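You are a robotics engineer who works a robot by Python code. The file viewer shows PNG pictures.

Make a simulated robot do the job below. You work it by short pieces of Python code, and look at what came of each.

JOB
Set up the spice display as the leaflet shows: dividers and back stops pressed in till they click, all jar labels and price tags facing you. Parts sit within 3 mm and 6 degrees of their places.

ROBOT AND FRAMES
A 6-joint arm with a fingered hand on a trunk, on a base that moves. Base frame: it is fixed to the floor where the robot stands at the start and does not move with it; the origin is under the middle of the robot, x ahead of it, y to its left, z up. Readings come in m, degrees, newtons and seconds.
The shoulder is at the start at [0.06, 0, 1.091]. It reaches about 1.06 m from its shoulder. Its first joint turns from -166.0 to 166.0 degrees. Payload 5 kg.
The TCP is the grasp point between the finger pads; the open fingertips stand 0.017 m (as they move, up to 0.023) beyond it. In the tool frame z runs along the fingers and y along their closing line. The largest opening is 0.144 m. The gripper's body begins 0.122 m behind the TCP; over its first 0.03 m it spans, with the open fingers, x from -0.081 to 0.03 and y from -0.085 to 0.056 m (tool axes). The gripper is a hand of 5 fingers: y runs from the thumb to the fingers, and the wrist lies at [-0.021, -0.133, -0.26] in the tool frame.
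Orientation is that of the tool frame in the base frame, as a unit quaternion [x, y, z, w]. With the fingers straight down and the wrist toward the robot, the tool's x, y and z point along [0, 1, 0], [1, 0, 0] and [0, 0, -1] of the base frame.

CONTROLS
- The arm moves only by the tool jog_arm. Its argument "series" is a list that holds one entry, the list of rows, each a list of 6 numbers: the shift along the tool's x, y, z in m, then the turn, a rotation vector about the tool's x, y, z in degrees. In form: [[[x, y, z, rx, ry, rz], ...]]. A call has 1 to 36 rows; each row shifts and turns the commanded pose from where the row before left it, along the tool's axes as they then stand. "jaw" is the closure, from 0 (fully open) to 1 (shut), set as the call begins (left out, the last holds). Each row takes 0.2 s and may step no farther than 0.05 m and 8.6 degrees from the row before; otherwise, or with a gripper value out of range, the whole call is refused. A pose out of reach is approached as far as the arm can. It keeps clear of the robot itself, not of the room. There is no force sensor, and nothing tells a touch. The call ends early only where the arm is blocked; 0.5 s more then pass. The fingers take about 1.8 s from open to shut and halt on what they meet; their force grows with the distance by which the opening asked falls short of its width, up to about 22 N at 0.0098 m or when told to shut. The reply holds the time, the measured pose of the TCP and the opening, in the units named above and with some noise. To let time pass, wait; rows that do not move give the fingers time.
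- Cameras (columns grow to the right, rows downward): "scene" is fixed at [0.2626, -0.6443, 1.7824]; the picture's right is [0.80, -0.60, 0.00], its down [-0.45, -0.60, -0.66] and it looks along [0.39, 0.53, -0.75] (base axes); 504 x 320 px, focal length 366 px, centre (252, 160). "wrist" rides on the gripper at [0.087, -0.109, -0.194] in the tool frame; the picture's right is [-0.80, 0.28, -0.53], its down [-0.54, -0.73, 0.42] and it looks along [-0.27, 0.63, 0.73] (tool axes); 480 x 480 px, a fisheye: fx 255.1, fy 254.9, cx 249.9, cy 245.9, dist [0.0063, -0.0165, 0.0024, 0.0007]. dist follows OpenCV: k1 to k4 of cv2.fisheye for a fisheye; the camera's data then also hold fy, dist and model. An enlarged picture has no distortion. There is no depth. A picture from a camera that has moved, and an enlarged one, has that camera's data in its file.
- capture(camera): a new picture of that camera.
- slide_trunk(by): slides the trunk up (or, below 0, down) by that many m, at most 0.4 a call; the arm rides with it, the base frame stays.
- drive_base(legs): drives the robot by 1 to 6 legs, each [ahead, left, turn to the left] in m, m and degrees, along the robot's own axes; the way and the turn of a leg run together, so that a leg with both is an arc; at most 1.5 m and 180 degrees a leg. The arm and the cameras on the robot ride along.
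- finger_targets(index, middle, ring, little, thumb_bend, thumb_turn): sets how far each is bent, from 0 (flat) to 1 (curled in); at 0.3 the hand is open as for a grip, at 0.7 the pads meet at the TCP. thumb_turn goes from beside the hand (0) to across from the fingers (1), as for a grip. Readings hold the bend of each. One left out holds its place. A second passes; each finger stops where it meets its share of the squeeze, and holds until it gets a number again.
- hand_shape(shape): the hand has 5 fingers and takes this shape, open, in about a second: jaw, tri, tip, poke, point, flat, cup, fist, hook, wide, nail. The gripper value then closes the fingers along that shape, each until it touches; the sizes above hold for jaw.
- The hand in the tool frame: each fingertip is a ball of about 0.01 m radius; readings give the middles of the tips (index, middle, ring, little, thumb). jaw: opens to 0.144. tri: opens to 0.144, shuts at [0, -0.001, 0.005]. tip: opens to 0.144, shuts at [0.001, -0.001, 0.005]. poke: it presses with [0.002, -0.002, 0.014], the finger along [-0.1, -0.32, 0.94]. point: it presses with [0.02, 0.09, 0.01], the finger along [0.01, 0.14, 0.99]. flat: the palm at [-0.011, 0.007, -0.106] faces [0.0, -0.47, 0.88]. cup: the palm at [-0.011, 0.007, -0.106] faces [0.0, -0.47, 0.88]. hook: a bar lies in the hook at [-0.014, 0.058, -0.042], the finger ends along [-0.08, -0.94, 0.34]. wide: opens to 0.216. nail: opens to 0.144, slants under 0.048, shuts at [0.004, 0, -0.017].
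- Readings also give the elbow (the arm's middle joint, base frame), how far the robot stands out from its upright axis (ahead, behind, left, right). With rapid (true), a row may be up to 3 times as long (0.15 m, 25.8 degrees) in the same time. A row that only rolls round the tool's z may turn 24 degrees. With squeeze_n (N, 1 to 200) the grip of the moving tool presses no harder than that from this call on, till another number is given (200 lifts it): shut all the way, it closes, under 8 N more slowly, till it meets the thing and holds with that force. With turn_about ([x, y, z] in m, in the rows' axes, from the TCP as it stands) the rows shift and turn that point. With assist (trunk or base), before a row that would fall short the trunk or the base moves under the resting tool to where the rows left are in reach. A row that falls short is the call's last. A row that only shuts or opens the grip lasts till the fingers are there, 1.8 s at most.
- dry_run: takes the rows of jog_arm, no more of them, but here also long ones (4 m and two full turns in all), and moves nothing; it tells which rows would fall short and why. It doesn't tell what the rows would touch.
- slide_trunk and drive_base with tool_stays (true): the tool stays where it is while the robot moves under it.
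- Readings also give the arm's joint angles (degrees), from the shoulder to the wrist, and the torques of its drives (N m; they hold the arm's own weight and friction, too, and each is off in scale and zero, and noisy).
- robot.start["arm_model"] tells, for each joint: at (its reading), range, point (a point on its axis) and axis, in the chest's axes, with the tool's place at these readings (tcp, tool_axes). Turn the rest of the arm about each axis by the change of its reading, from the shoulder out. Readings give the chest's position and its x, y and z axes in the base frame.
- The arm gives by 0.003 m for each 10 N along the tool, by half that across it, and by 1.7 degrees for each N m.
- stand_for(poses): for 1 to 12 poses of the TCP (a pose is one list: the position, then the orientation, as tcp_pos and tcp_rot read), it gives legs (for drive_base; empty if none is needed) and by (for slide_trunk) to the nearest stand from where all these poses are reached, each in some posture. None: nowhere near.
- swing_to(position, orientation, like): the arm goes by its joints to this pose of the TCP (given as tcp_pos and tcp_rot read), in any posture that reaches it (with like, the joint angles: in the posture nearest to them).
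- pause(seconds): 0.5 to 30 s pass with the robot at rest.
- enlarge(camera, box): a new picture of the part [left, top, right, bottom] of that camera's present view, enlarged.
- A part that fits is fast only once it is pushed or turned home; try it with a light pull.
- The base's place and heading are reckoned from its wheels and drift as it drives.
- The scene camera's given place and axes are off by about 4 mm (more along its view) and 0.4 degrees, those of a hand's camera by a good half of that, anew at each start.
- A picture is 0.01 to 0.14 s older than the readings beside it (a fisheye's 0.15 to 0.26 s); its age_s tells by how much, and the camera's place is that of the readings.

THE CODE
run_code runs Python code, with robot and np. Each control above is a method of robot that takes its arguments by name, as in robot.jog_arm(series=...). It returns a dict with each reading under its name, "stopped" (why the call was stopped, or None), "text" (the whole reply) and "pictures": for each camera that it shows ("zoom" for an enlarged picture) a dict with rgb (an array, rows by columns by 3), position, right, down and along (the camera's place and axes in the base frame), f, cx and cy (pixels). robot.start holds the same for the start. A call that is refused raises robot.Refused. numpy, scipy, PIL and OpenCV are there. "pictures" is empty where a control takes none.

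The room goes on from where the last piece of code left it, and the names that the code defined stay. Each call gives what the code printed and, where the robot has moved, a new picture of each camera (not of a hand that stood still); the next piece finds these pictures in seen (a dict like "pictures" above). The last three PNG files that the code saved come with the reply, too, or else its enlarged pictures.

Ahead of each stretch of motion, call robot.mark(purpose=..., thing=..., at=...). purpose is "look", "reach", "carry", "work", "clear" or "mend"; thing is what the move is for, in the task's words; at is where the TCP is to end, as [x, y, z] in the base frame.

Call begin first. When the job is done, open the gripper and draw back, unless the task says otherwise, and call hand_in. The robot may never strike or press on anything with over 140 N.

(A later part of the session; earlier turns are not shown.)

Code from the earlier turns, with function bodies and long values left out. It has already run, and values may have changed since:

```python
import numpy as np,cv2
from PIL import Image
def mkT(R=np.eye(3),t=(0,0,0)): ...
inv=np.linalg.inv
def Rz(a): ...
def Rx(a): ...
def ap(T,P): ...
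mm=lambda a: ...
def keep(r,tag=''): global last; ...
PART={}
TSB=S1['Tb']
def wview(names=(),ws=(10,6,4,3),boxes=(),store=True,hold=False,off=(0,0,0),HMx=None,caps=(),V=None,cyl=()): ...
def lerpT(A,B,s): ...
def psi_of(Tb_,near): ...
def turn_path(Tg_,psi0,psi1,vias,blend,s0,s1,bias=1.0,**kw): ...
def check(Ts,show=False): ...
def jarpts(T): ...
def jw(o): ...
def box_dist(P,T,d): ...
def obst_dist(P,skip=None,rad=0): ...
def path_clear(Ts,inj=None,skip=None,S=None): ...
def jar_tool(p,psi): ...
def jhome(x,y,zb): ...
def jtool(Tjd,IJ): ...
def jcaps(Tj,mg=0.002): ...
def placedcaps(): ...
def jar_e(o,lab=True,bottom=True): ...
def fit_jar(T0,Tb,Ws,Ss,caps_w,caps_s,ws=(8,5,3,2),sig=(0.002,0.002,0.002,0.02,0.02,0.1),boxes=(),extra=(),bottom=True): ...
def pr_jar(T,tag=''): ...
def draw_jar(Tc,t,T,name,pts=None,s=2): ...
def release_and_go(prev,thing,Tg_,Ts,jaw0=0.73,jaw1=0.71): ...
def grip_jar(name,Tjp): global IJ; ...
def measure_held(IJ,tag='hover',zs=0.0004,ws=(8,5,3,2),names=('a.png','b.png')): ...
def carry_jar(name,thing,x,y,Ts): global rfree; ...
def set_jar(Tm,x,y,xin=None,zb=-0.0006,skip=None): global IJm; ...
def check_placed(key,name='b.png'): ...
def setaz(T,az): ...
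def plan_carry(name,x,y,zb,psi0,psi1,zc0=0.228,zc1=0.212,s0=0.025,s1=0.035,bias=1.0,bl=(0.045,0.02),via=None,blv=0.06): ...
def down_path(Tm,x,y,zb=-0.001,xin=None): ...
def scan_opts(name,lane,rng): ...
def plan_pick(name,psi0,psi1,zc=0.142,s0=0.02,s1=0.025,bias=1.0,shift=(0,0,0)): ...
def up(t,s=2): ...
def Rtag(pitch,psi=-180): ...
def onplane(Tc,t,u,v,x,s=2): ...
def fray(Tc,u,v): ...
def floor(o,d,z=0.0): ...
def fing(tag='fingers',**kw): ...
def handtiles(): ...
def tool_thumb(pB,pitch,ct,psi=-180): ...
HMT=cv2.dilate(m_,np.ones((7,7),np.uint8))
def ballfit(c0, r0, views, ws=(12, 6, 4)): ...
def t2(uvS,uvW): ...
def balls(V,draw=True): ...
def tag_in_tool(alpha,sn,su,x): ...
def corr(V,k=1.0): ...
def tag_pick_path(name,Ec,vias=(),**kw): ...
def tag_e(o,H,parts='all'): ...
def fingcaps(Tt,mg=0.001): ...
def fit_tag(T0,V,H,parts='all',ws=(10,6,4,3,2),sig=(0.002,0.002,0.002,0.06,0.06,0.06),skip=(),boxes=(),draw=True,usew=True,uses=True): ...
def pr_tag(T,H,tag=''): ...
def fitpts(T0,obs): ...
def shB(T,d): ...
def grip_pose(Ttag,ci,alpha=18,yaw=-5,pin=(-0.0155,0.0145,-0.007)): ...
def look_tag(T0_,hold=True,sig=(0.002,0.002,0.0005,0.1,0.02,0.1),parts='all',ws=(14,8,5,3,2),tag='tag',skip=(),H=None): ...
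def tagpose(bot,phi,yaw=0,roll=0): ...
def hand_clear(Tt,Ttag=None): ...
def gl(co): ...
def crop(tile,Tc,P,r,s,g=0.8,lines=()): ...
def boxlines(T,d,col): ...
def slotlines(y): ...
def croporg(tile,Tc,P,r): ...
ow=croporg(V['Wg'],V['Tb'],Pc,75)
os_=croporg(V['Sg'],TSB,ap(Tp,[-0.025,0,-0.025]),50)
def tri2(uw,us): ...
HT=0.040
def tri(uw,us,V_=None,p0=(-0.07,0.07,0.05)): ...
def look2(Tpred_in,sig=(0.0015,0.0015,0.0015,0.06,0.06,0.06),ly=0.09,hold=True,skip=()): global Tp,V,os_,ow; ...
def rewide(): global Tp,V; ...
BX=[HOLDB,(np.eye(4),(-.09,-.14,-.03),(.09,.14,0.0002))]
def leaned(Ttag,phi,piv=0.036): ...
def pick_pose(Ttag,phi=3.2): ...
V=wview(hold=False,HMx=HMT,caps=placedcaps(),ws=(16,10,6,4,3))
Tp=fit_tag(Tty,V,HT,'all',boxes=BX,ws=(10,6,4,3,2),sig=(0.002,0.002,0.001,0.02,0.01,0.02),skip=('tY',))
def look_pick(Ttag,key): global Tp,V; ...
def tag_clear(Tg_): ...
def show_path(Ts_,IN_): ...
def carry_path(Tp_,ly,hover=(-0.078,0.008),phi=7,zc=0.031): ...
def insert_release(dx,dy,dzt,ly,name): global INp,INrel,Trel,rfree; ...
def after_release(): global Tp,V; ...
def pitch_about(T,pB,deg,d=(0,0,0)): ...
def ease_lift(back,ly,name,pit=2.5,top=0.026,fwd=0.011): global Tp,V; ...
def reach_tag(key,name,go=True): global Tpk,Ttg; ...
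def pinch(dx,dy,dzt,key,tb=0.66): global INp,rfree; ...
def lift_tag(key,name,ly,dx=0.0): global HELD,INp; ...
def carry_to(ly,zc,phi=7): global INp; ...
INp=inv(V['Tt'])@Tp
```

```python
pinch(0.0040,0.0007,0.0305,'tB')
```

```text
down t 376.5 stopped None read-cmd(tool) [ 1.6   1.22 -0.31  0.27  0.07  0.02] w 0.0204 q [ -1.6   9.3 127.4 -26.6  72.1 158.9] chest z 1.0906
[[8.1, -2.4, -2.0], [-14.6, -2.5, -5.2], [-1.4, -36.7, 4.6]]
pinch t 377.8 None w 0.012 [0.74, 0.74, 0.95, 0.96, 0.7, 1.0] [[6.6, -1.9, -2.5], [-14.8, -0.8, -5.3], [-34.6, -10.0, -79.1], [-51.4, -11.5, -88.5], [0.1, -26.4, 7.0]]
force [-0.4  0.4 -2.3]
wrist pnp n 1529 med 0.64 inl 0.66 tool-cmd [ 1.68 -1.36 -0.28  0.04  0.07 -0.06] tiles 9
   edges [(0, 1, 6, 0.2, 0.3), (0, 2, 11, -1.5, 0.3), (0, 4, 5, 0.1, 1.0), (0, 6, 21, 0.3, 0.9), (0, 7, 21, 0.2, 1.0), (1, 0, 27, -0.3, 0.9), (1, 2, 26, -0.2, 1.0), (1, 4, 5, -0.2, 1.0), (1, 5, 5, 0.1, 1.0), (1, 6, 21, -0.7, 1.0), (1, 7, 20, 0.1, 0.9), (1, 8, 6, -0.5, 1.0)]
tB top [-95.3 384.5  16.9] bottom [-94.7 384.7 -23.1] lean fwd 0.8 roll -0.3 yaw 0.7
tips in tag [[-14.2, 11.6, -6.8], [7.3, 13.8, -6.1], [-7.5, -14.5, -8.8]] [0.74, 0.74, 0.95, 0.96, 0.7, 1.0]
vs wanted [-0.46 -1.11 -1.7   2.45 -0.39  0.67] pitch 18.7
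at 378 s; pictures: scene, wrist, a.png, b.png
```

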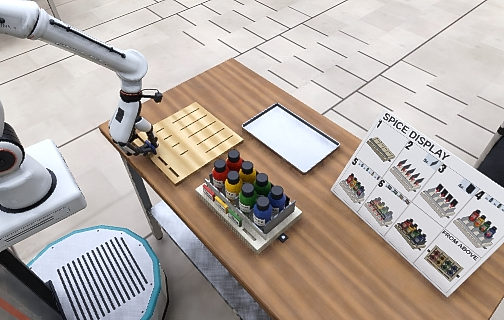

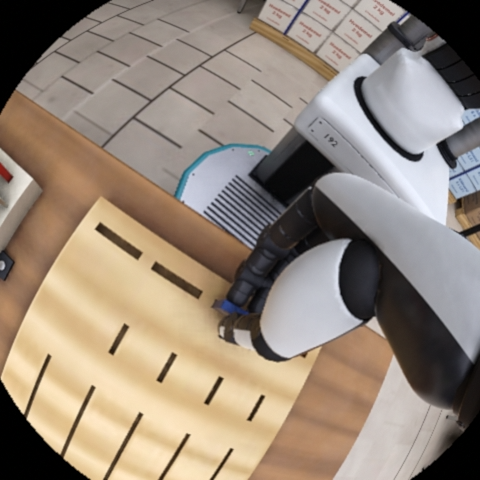

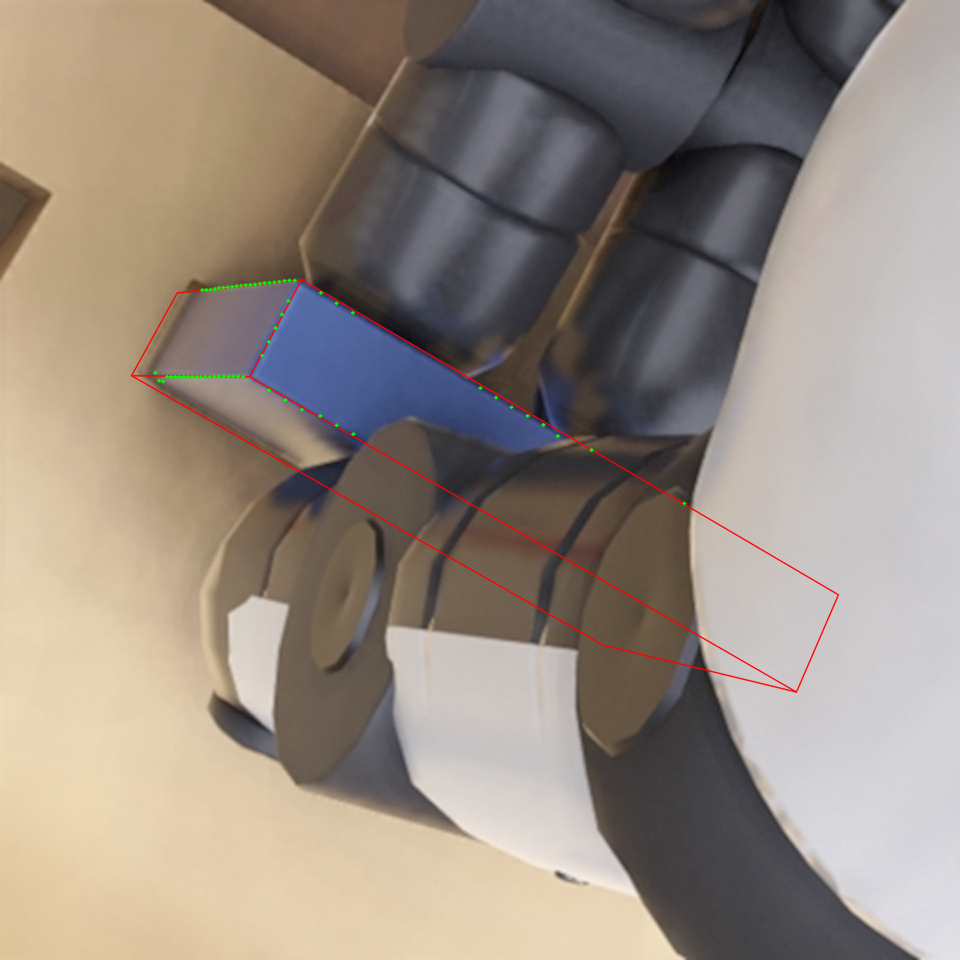

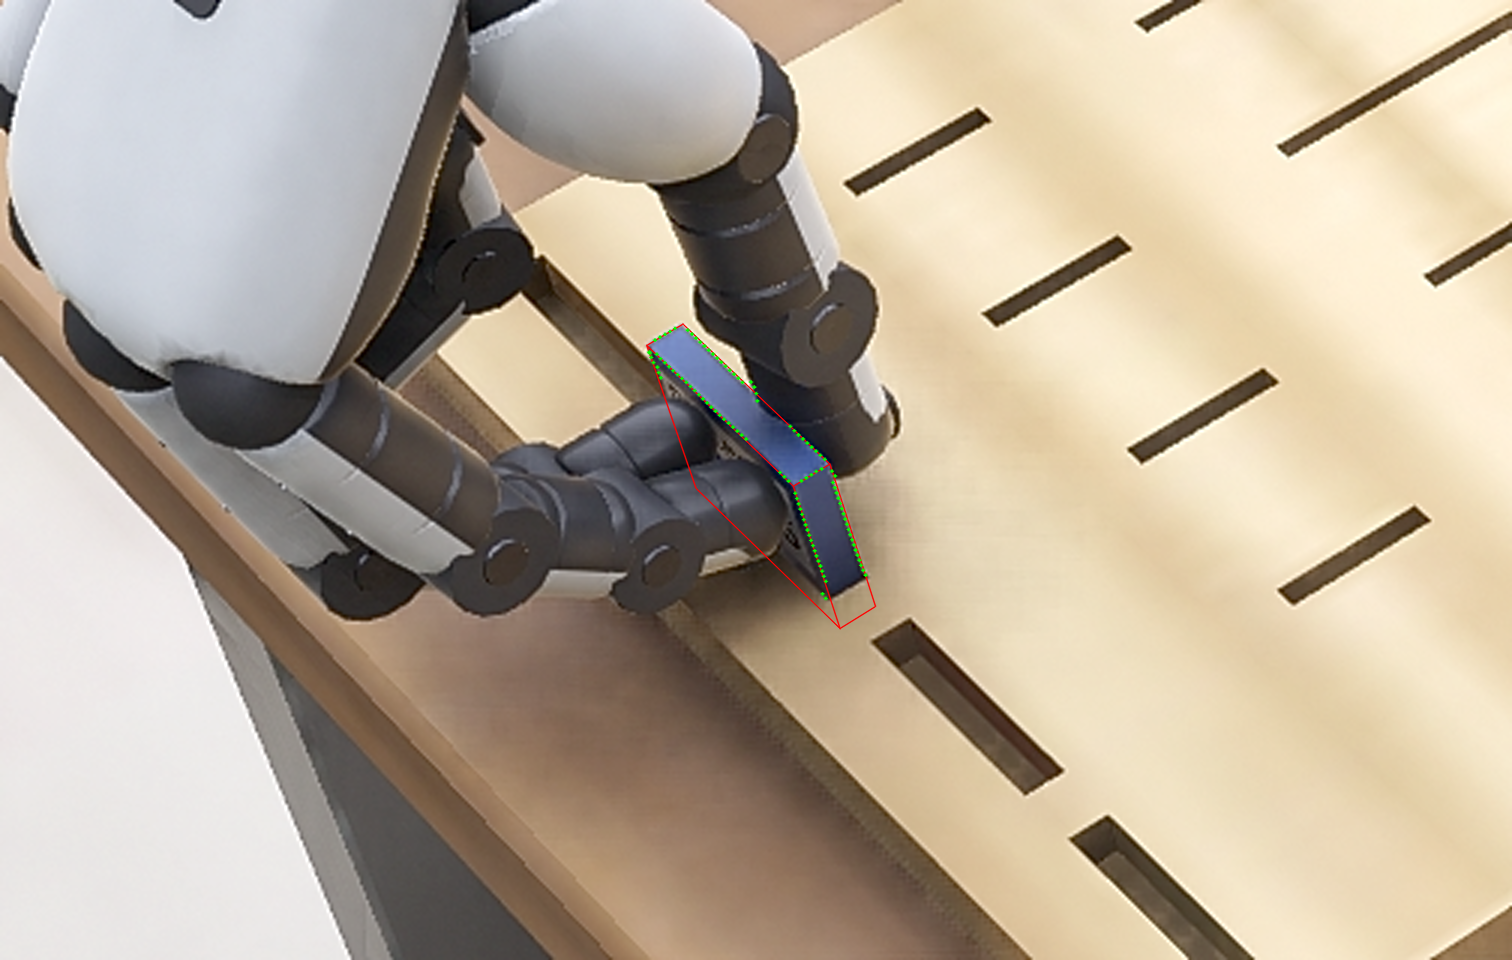

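```python
INp=INp@mkT(t=[0,0,-0.008])@mkT(Rx(-4))@mkT(t=[0,0,0.0075])
lift_tag('tB','blue price tag',-0.09,dx=0.0003)
```

```text
lift t 379.5 stopped None read-cmd(tool) [ 1.21  0.2  -1.9   0.27  0.07  0.02] w 0.0099 q [ -1.6   6.7 126.7 -27.7  76.1 157.1] chest z 1.0905
wrist pnp n 1376 med 0.58 inl 0.74 tool-cmd [ 2.2  -0.84 -0.94  0.11 -0.19  0.03] tiles 9
   edges [(0, 0, 8, 0.1, 1.0), (0, 1, 6, -0.1, 1.0), (0, 2, 12, -1.2, 0.4), (0, 3, 5, 2.0, 0.0), (0, 4, 5, 0.3, 0.8), (0, 6, 26, 0.0, 1.0), (0, 7, 26, 0.1, 1.0), (1, 0, 25, -0.4, 1.0), (1, 1, 16, -0.1, 1.0), (1, 2, 21, -0.3, 0.9), (1, 3, 5, -0.3, 1.0), (1, 4, 5, -0.6, 0.8), (1, 5, 5, 0.6, 1.0), (1, 6, 26, -0.8, 1.0), (1, 7, 26, 0.1, 0.9), (1, 8, 6, 0.2, 1.0)]
tag top [-97.5 383.6  39. ] bottom [-93.9 384.2  -0.9] lean fwd 5.1 roll -0.8 yaw 0.9
right end bottom [-93.5 359.2  -1.2] left end bottom [-94.3 409.2  -0.5]
tips in tag [[-14.9, 11.7, -7.1], [7.6, 12.5, -5.8], [-7.0, -12.9, -9.6]] [0.74, 0.74, 0.95, 0.96, 0.65, 1.0]
in-hand change [-0.32  1.14  1.17 -0.26 -0.28  0.18] pitch 18.8 [[7.6, -0.5, -2.1], [-14.8, -0.8, -5.3], [-0.1, -24.1, 5.5]]
at 380 s; pictures: scene, wrist, a.png, b.png, c.png
```

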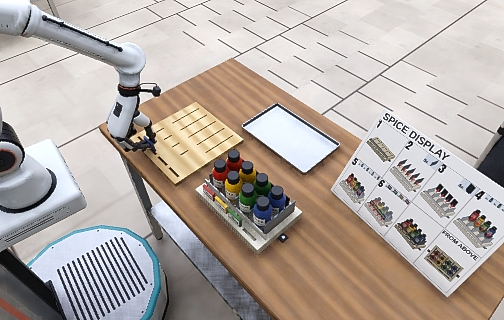

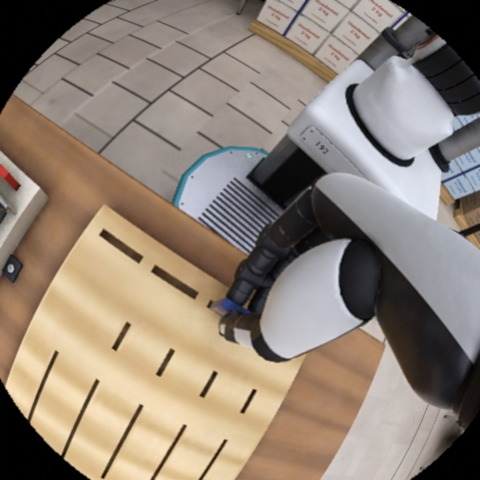

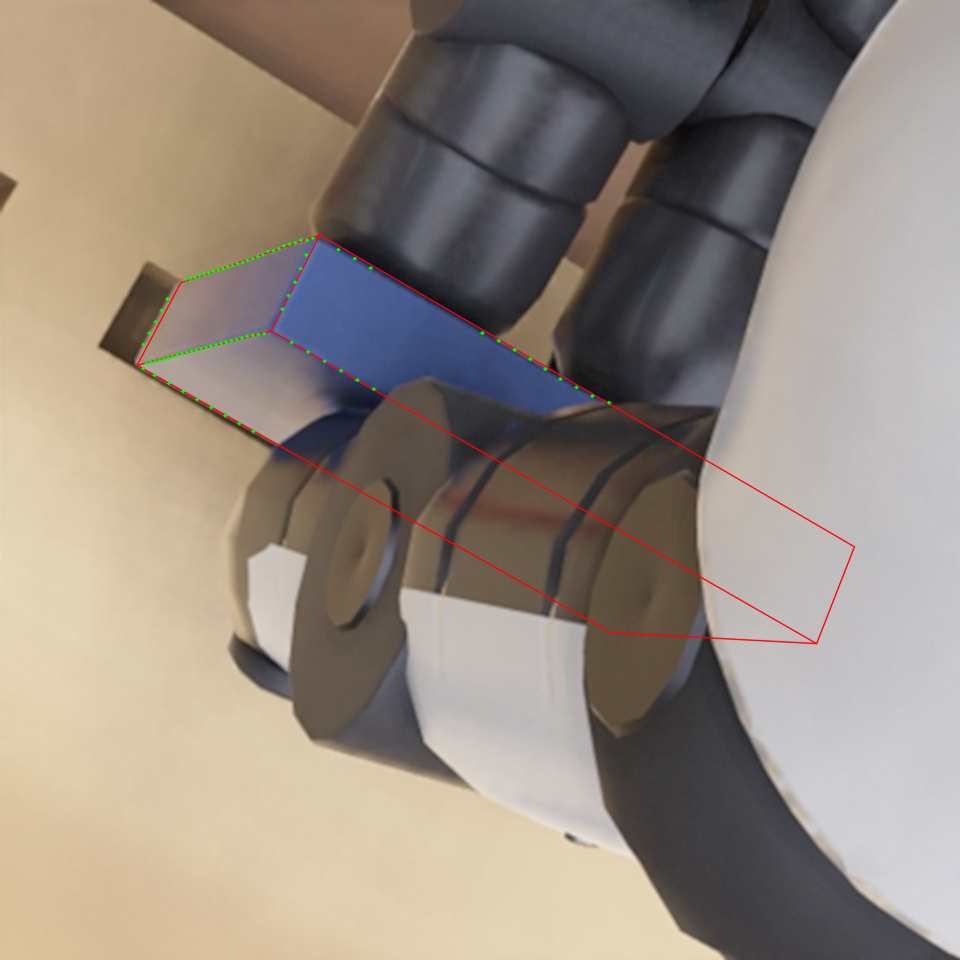

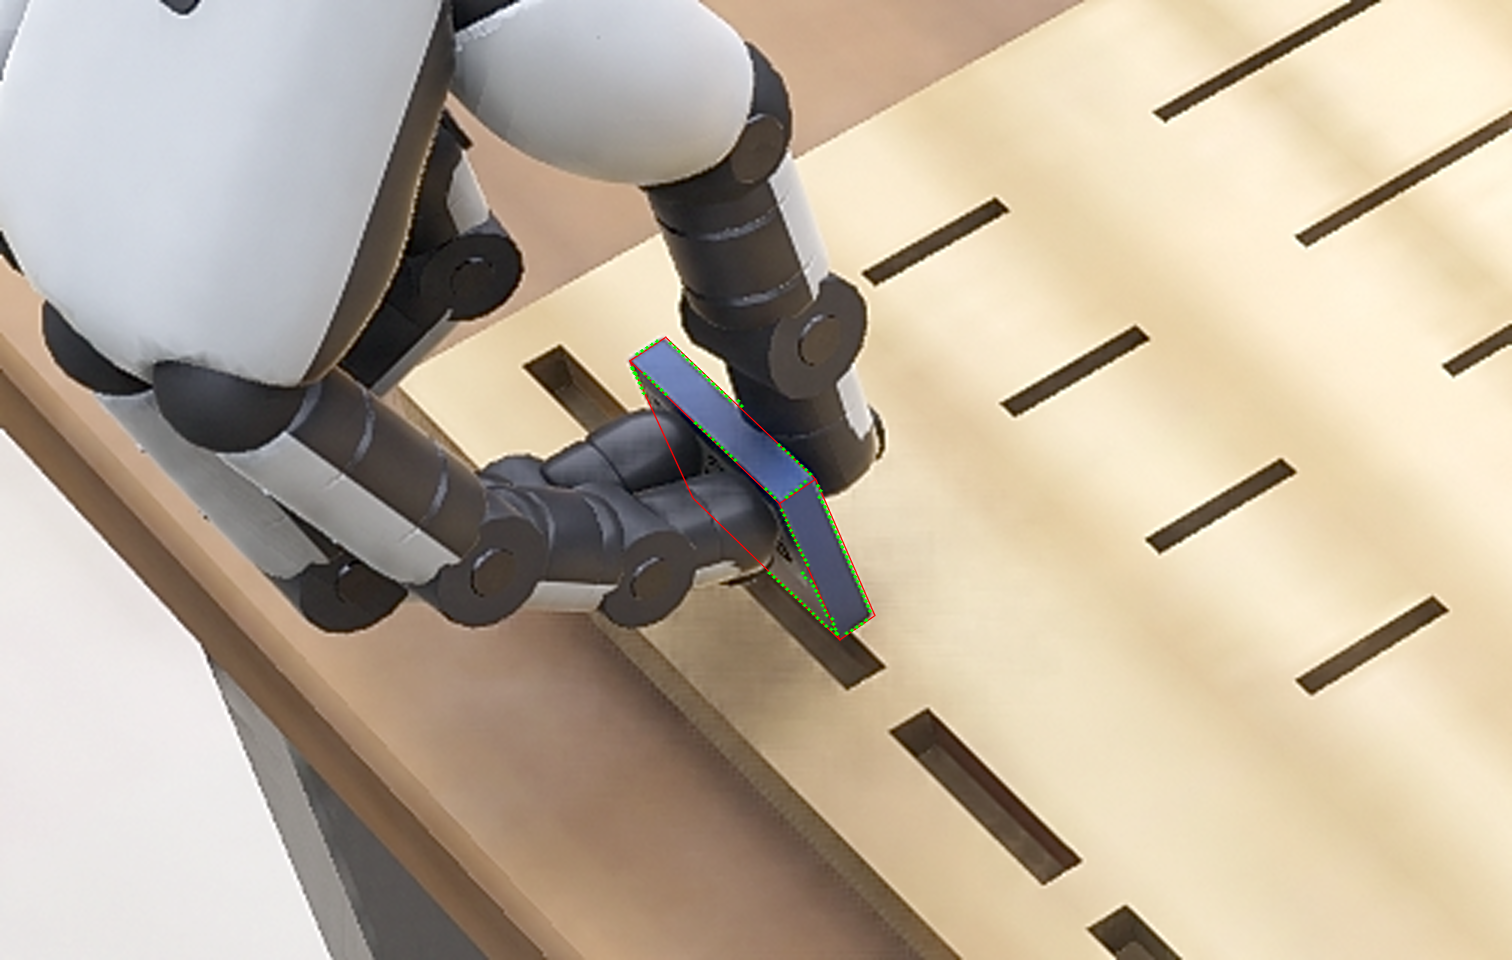

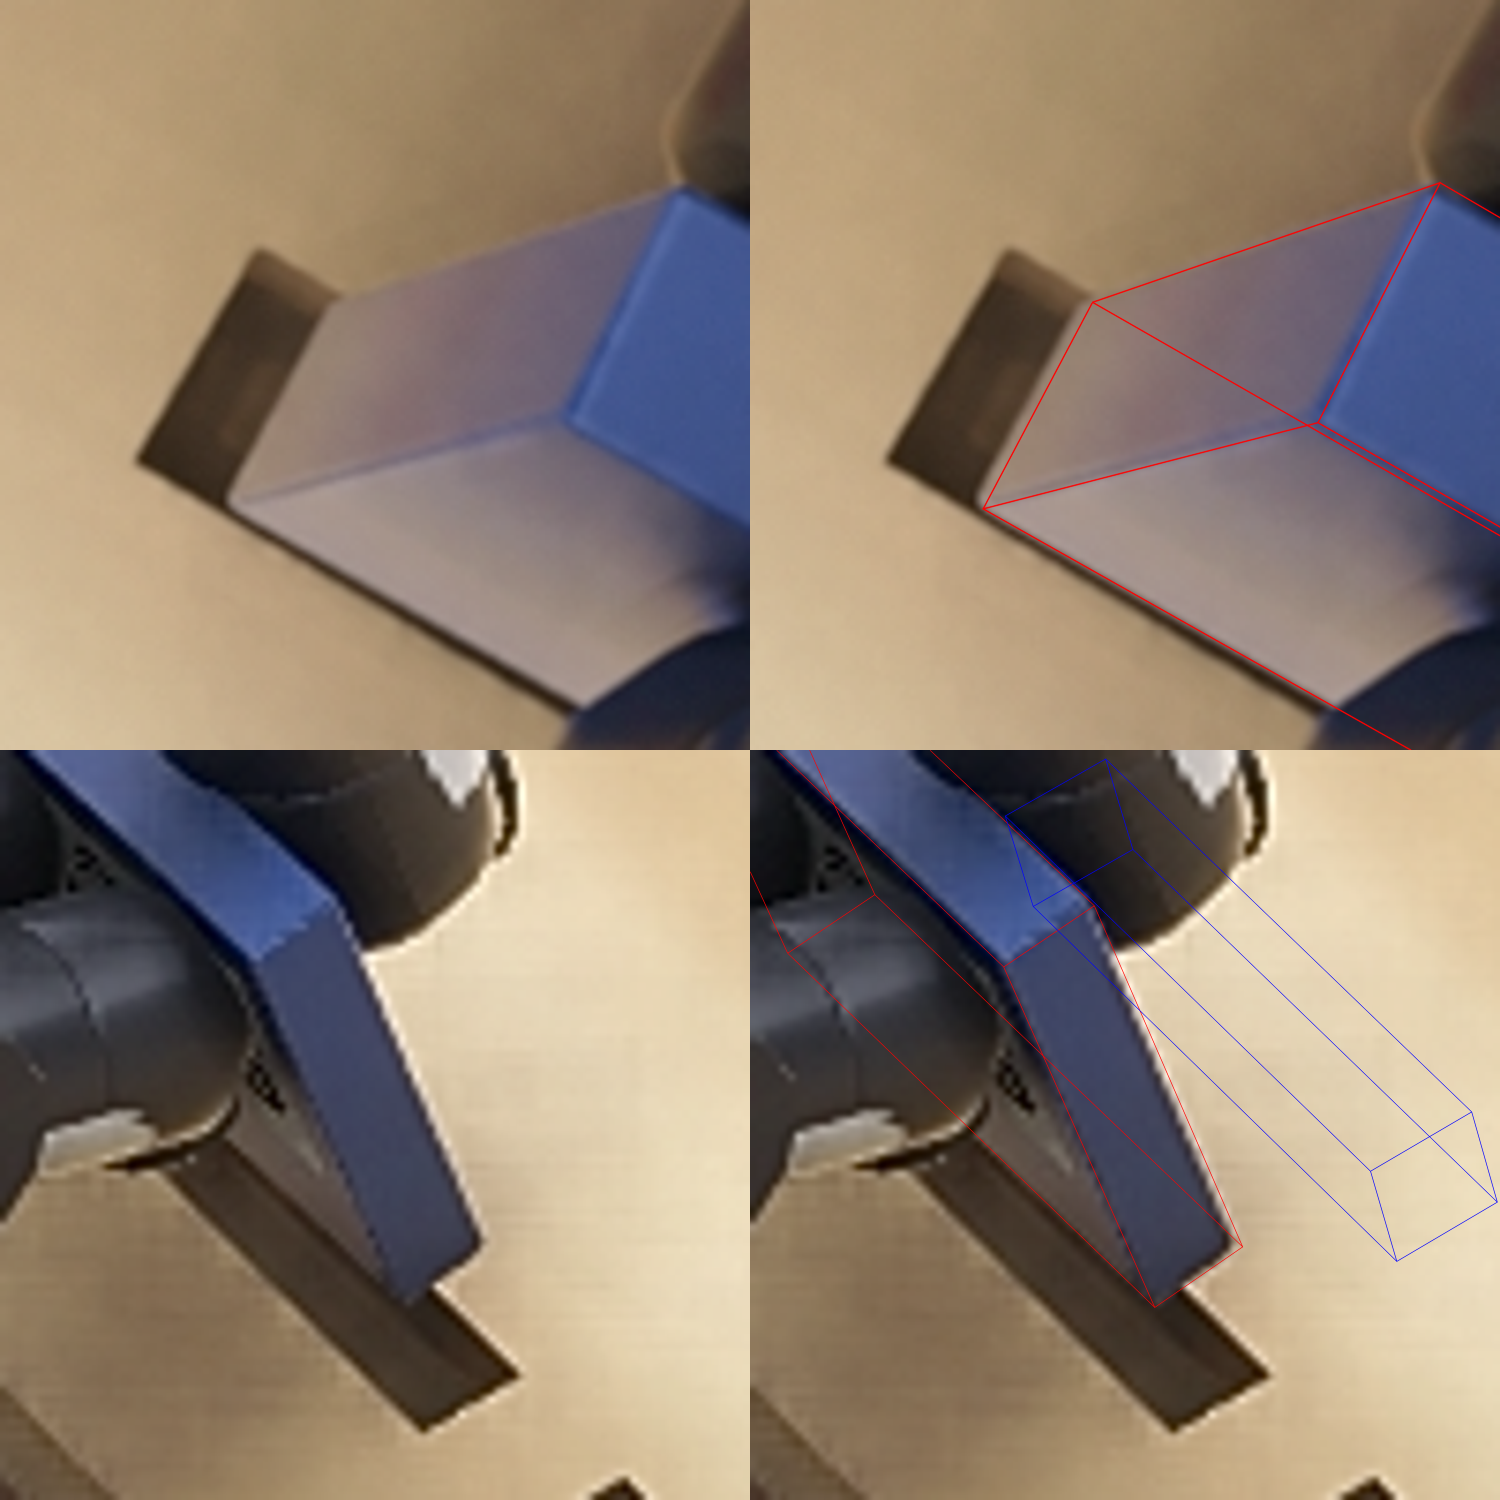

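```python
carry_to(-0.09,0.027)
```

```text
(7, 'T3') [(9, 'pBf'), (6, 'pBf'), (4, 'pBf'), (4, 'pBf'), (4, 'pBf'), (4, 'pBf'), (4, 'pBf')]
rows 20 end [ 45.  41.  75. -41.  85. 111.] max step [5. 3. 5. 1. 3. 4.] min|j5| 76.0 elbow 75.0 127.0 err 0.0
every row is in reach
carry t 384.3 stopped None read-cmd(tool) [ 1.63  2.35 -2.49  0.01  0.02  0.21] w 0.007 q [ 44.7  40.5  75.  -41.5  85.6 111.2] chest z 1.091
wrist pnp n 717 med 0.28 inl 0.83 tool-cmd [-0.26 -0.85  1.11  0.07  0.01 -0.04] tiles 10
   edges [(0, 0, 7, -0.5, 1.0), (0, 1, 5, -2.1, 0.4), (0, 2, 15, -0.0, 1.0), (0, 3, 5, 0.5, 1.0), (0, 4, 5, -0.3, 1.0), (0, 6, 25, -0.2, 0.5), (0, 7, 26, -1.0, 0.5), (1, 0, 19, -0.5, 0.6), (1, 1, 6, 0.5, 1.0), (1, 2, 33, -0.0, 1.0), (1, 3, 5, 1.4, 0.2), (1, 4, 5, 2.7, 0.0), (1, 5, 5, -2.5, 0.0), (1, 6, 26, 0.1, 1.0), (1, 7, 26, -1.2, 0.1), (1, 8, 9, -0.5, 0.2)]
tag top [-81.8 -88.4  46.8] bottom [-78.4 -89.7   6.9] lean fwd 4.8 roll 1.8 yaw 0.7
right end bottom [ -78.1 -114.6    7.7] left end bottom [-78.7 -64.7   6.2]
tips in tag [[-13.8, 12.6, -9.1], [8.8, 13.1, -7.2], [-8.1, -8.8, -11.0]] [0.74, 0.74, 0.95, 0.96, 0.65, 1.0]
in-hand change [-0.76 -1.01  1.12  2.13  1.52  0.85] pitch 20.6 [[7.6, -0.5, -2.1], [-14.8, -0.8, -5.3], [1.8, -20.6, 5.2]] ((6, 'pBf'), np.float64(11.2))
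at 384 s; pictures: scene, wrist, a.png, b.png, c.png
```

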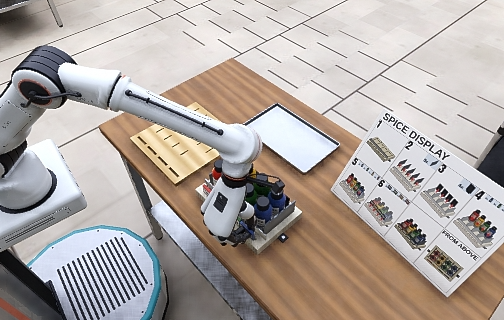

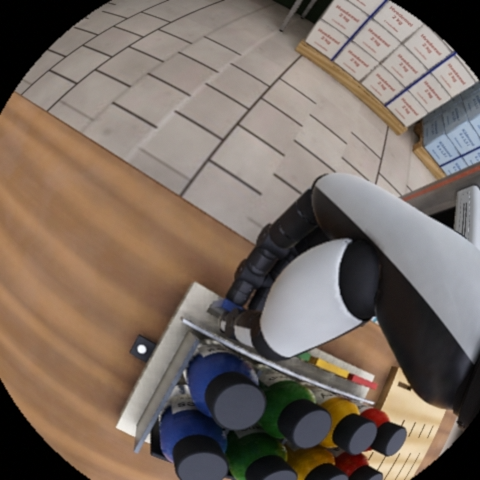

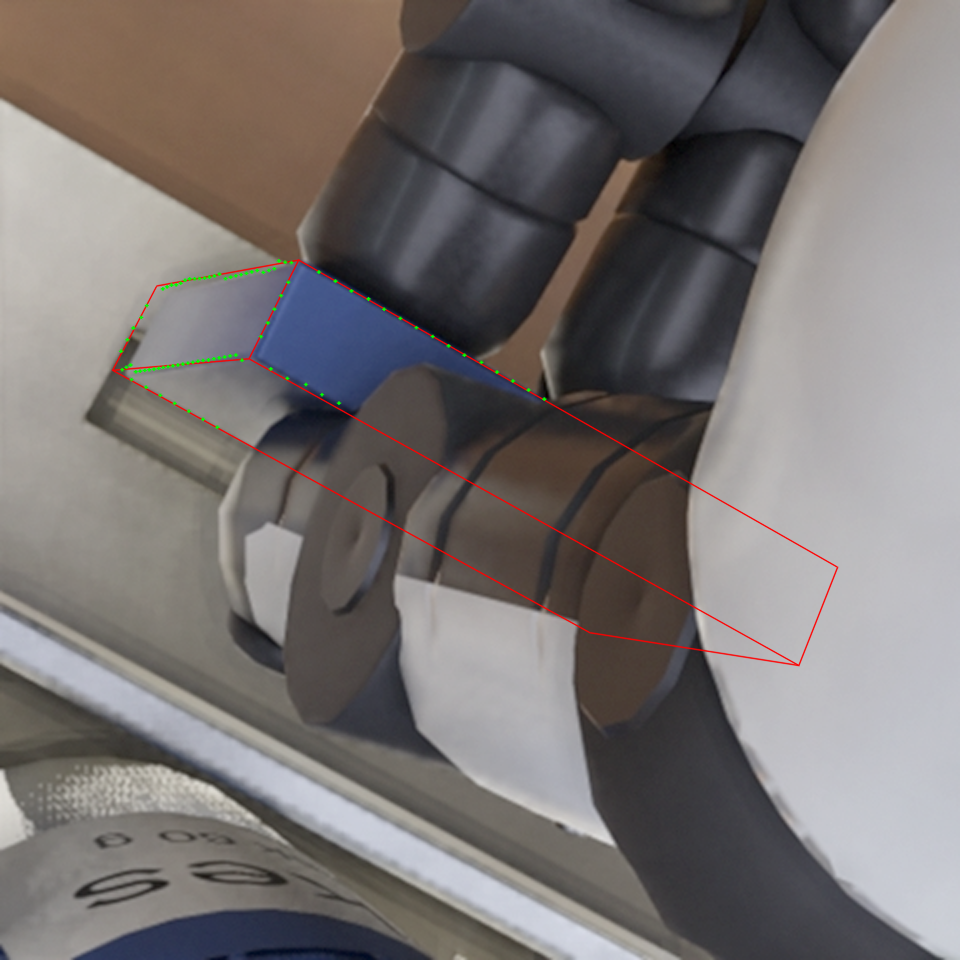

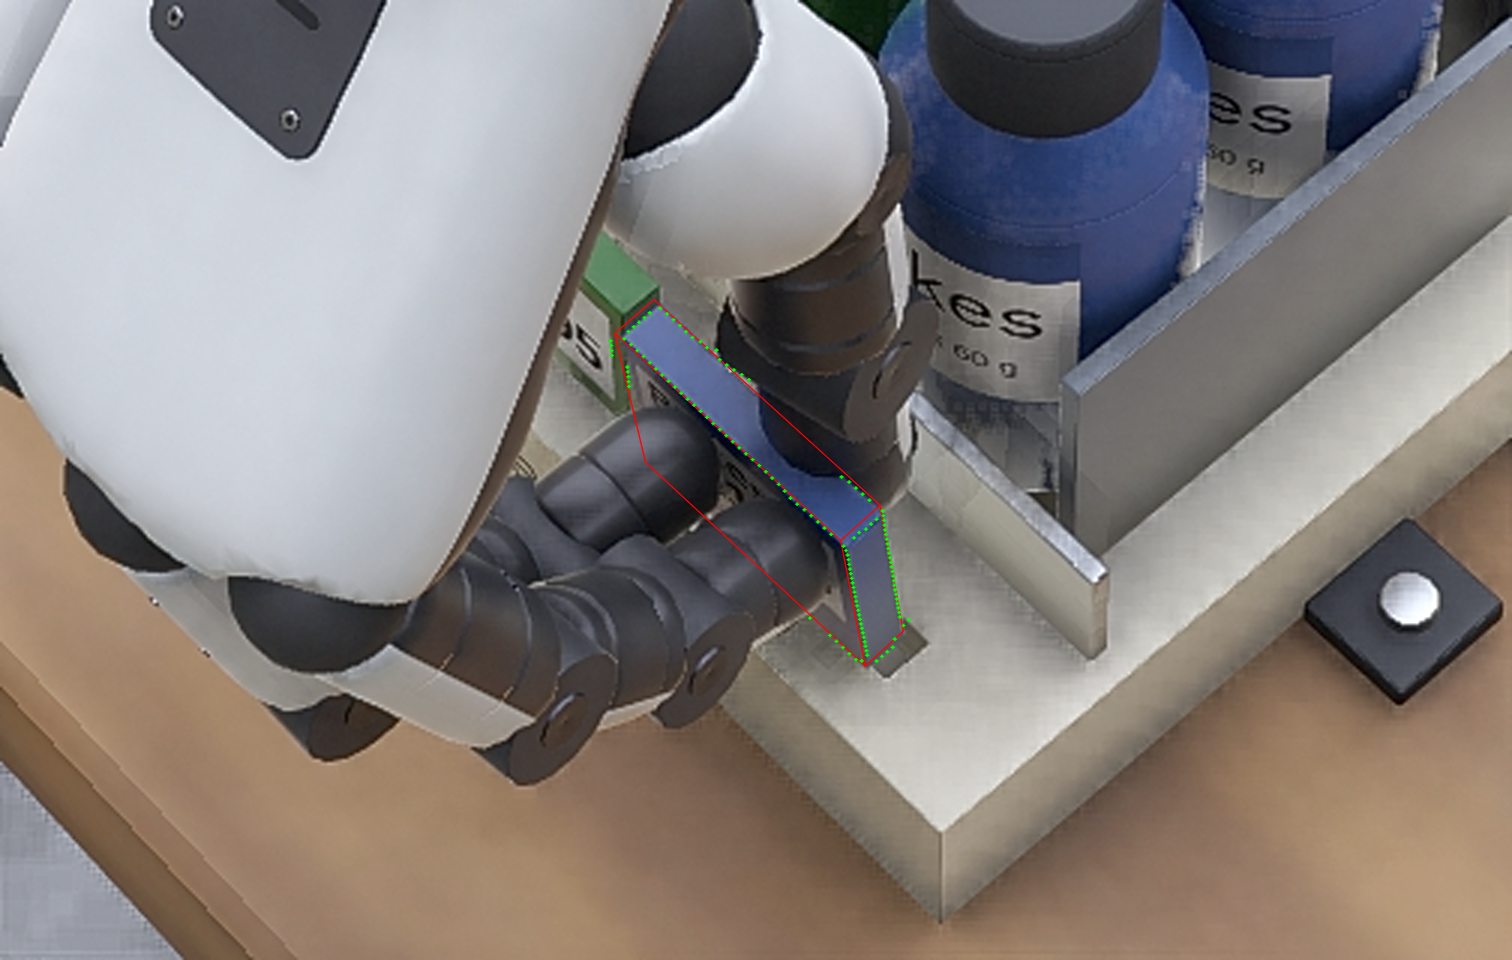

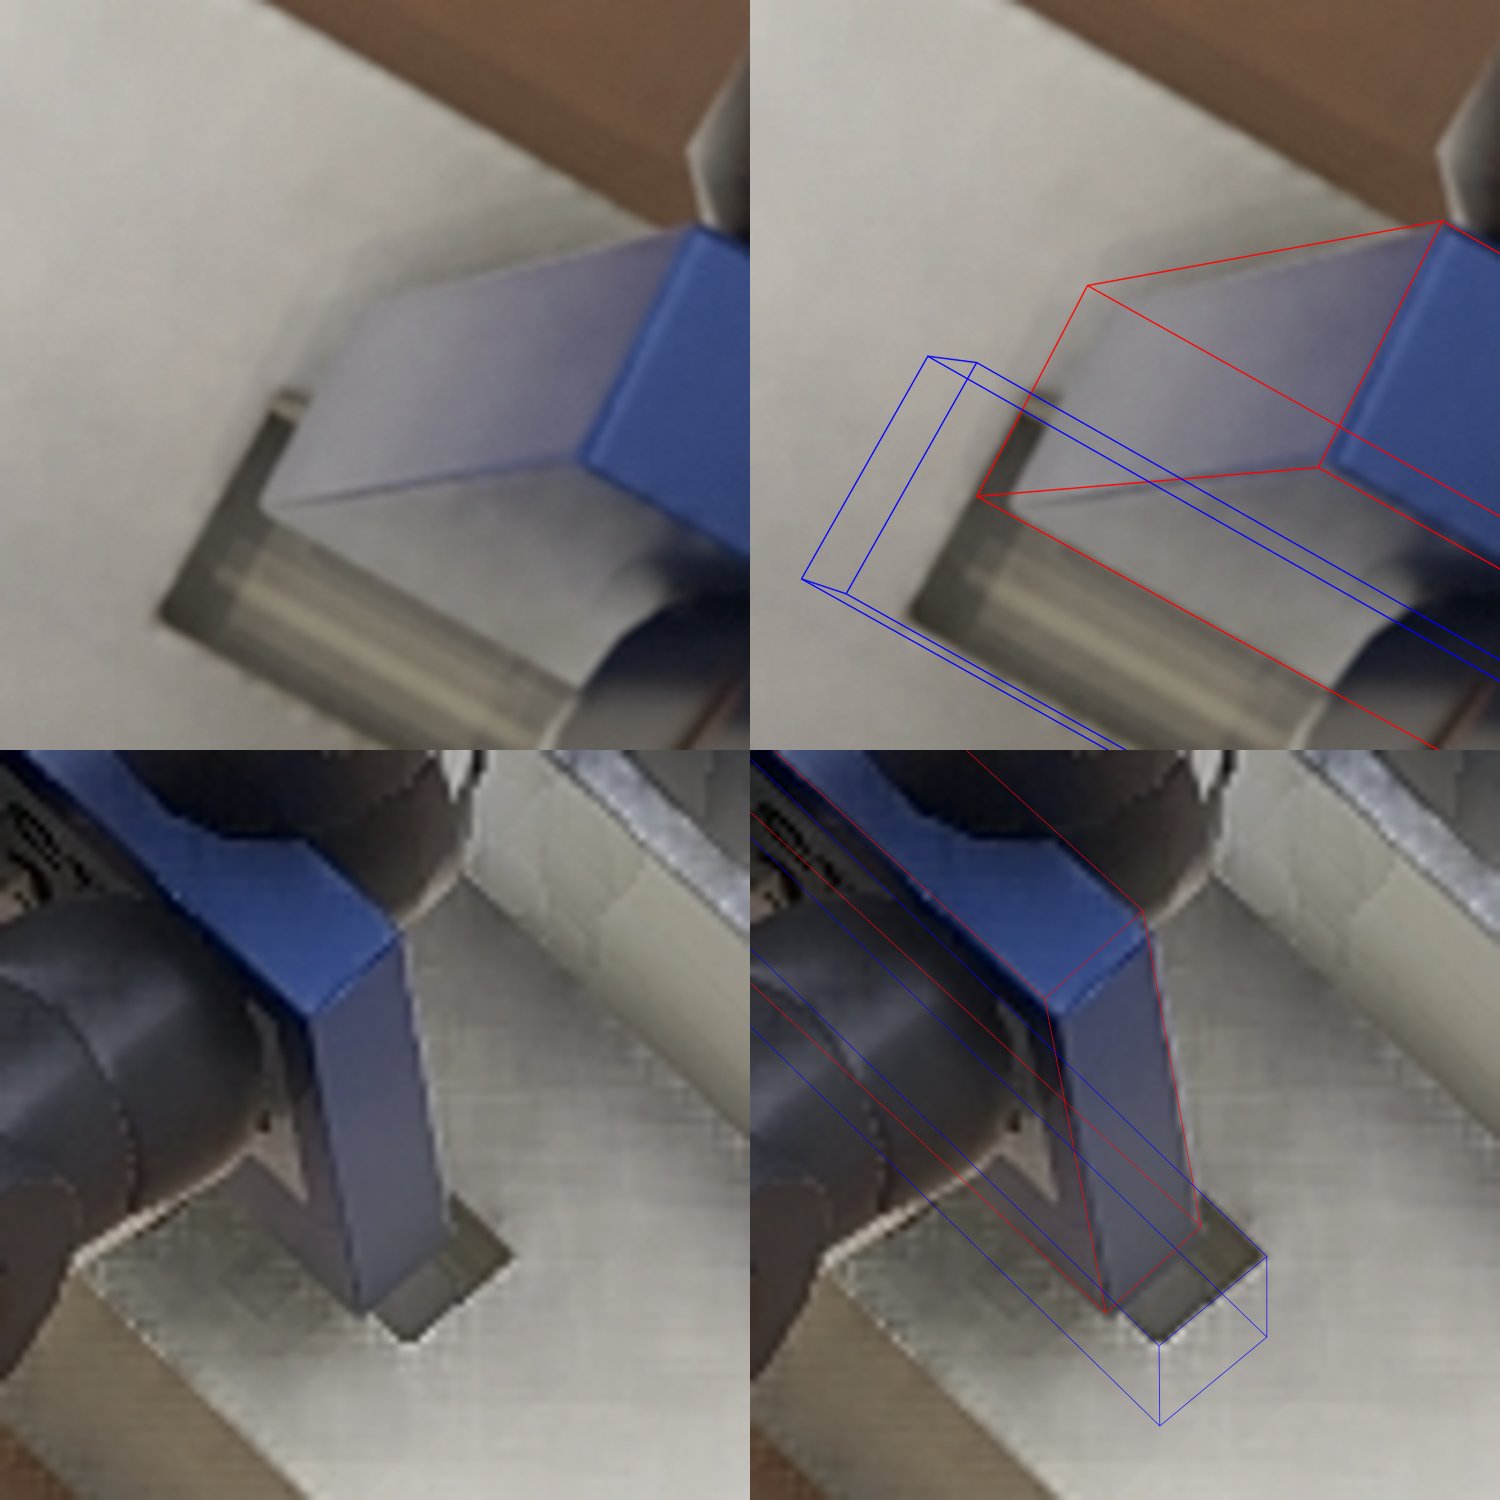

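```python
def look2(Tpred_in,sig=(0.0015,0.0015,0.0015,0.06,0.06,0.06),ly=0.09,hold=True,skip=(),off=(0.002,-0.0006,0.0006)):
    global V,Tp,ow,os_
    V=wview(hold=hold,HMx=HMT,caps=placedcaps(),ws=(12,8,6,4,3),off=off)
    Tq=V['Tt']@Tpred_in if not callable(Tpred_in) else Tpred_in(V)
    Tp=fit_tag(Tq,V,HT,'all',boxes=BX,ws=(10,8,6,4,3,2),sig=sig,skip=skip);pr_tag(Tp,HT,'tag')
    print('right end bottom',mm(ap(Tp,[-.025,0,-HT])),'left end bottom',mm(ap(Tp,[.025,0,-HT])))
    print('tips in tag',mm(ap(inv(Tp)@V['Tt'],np.array(last['fingertips'])[[0,1,4]])).tolist(),last['bend'])
    L_=boxlines(Tp,(0.05,0.008,HT),(255,0,0))+slotlines(ly)
    Pw=ap(Tp,[-0.025,0,-0.028]);Ps=ap(Tp,[-0.025,0,-0.022]);ow=croporg(V['Wg'],V['Tb'],Pw,75);os_=croporg(V['Sg'],TSB,Ps,50)
    Image.fromarray(np.vstack([crop(V['Wg'],V['Tb'],Pw,75,5,lines=L_),cv2.resize(crop(V['Sg'],TSB,Ps,50,15,lines=L_),None,fx=.5,fy=.5,interpolation=cv2.INTER_AREA)])).save('c.png')
    return Tp
look2(lambda V:tagpose([-0.0784,-0.0903,0.0068],4.8,yaw=0.5,roll=0),sig=(0.002,0.002,0.002,0.1,0.06,0.1),ly=-0.09)
print(hand_clear(V['Tt']))
```

```text
wrist pnp n 835 med 0.19 inl 0.86 tool-cmd [ 2.16 -0.97  0.95 -0.02 -0.1  -0.02] tiles 9
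   edges [(0, 0, 7, 0.0, 1.0), (0, 1, 4, -0.2, 1.0), (0, 2, 15, -1.5, 0.3), (0, 3, 4, -0.1, 1.0), (0, 4, 5, 0.3, 0.8), (0, 6, 25, -0.9, 0.5), (0, 7, 26, -0.7, 0.7), (1, 0, 18, -0.1, 0.6), (1, 1, 5, -0.2, 1.0), (1, 2, 33, 0.1, 1.0), (1, 3, 5, -1.3, 0.0), (1, 4, 5, -0.4, 0.6), (1, 5, 5, 0.8, 1.0), (1, 6, 26, -1.2, 0.1), (1, 7, 26, -0.3, 0.9), (1, 8, 12, -1.2, 0.2)]
tag top [-81.7 -90.3  46.7] bottom [-78.2 -90.7   6.9] lean fwd 5.1 roll 0.7 yaw -0.4
right end bottom [ -78.3 -115.7    7.1] left end bottom [-78.  -65.7   6.6]
tips in tag [[-14.8, 12.3, -8.3], [7.8, 13.3, -6.8], [-8.7, -8.9, -10.5]] [0.74, 0.74, 0.95, 0.96, 0.65, 1.0]
((6, 'pBf'), np.float64(11.3))
at 384 s; pictures: a.png, b.png, c.png
```

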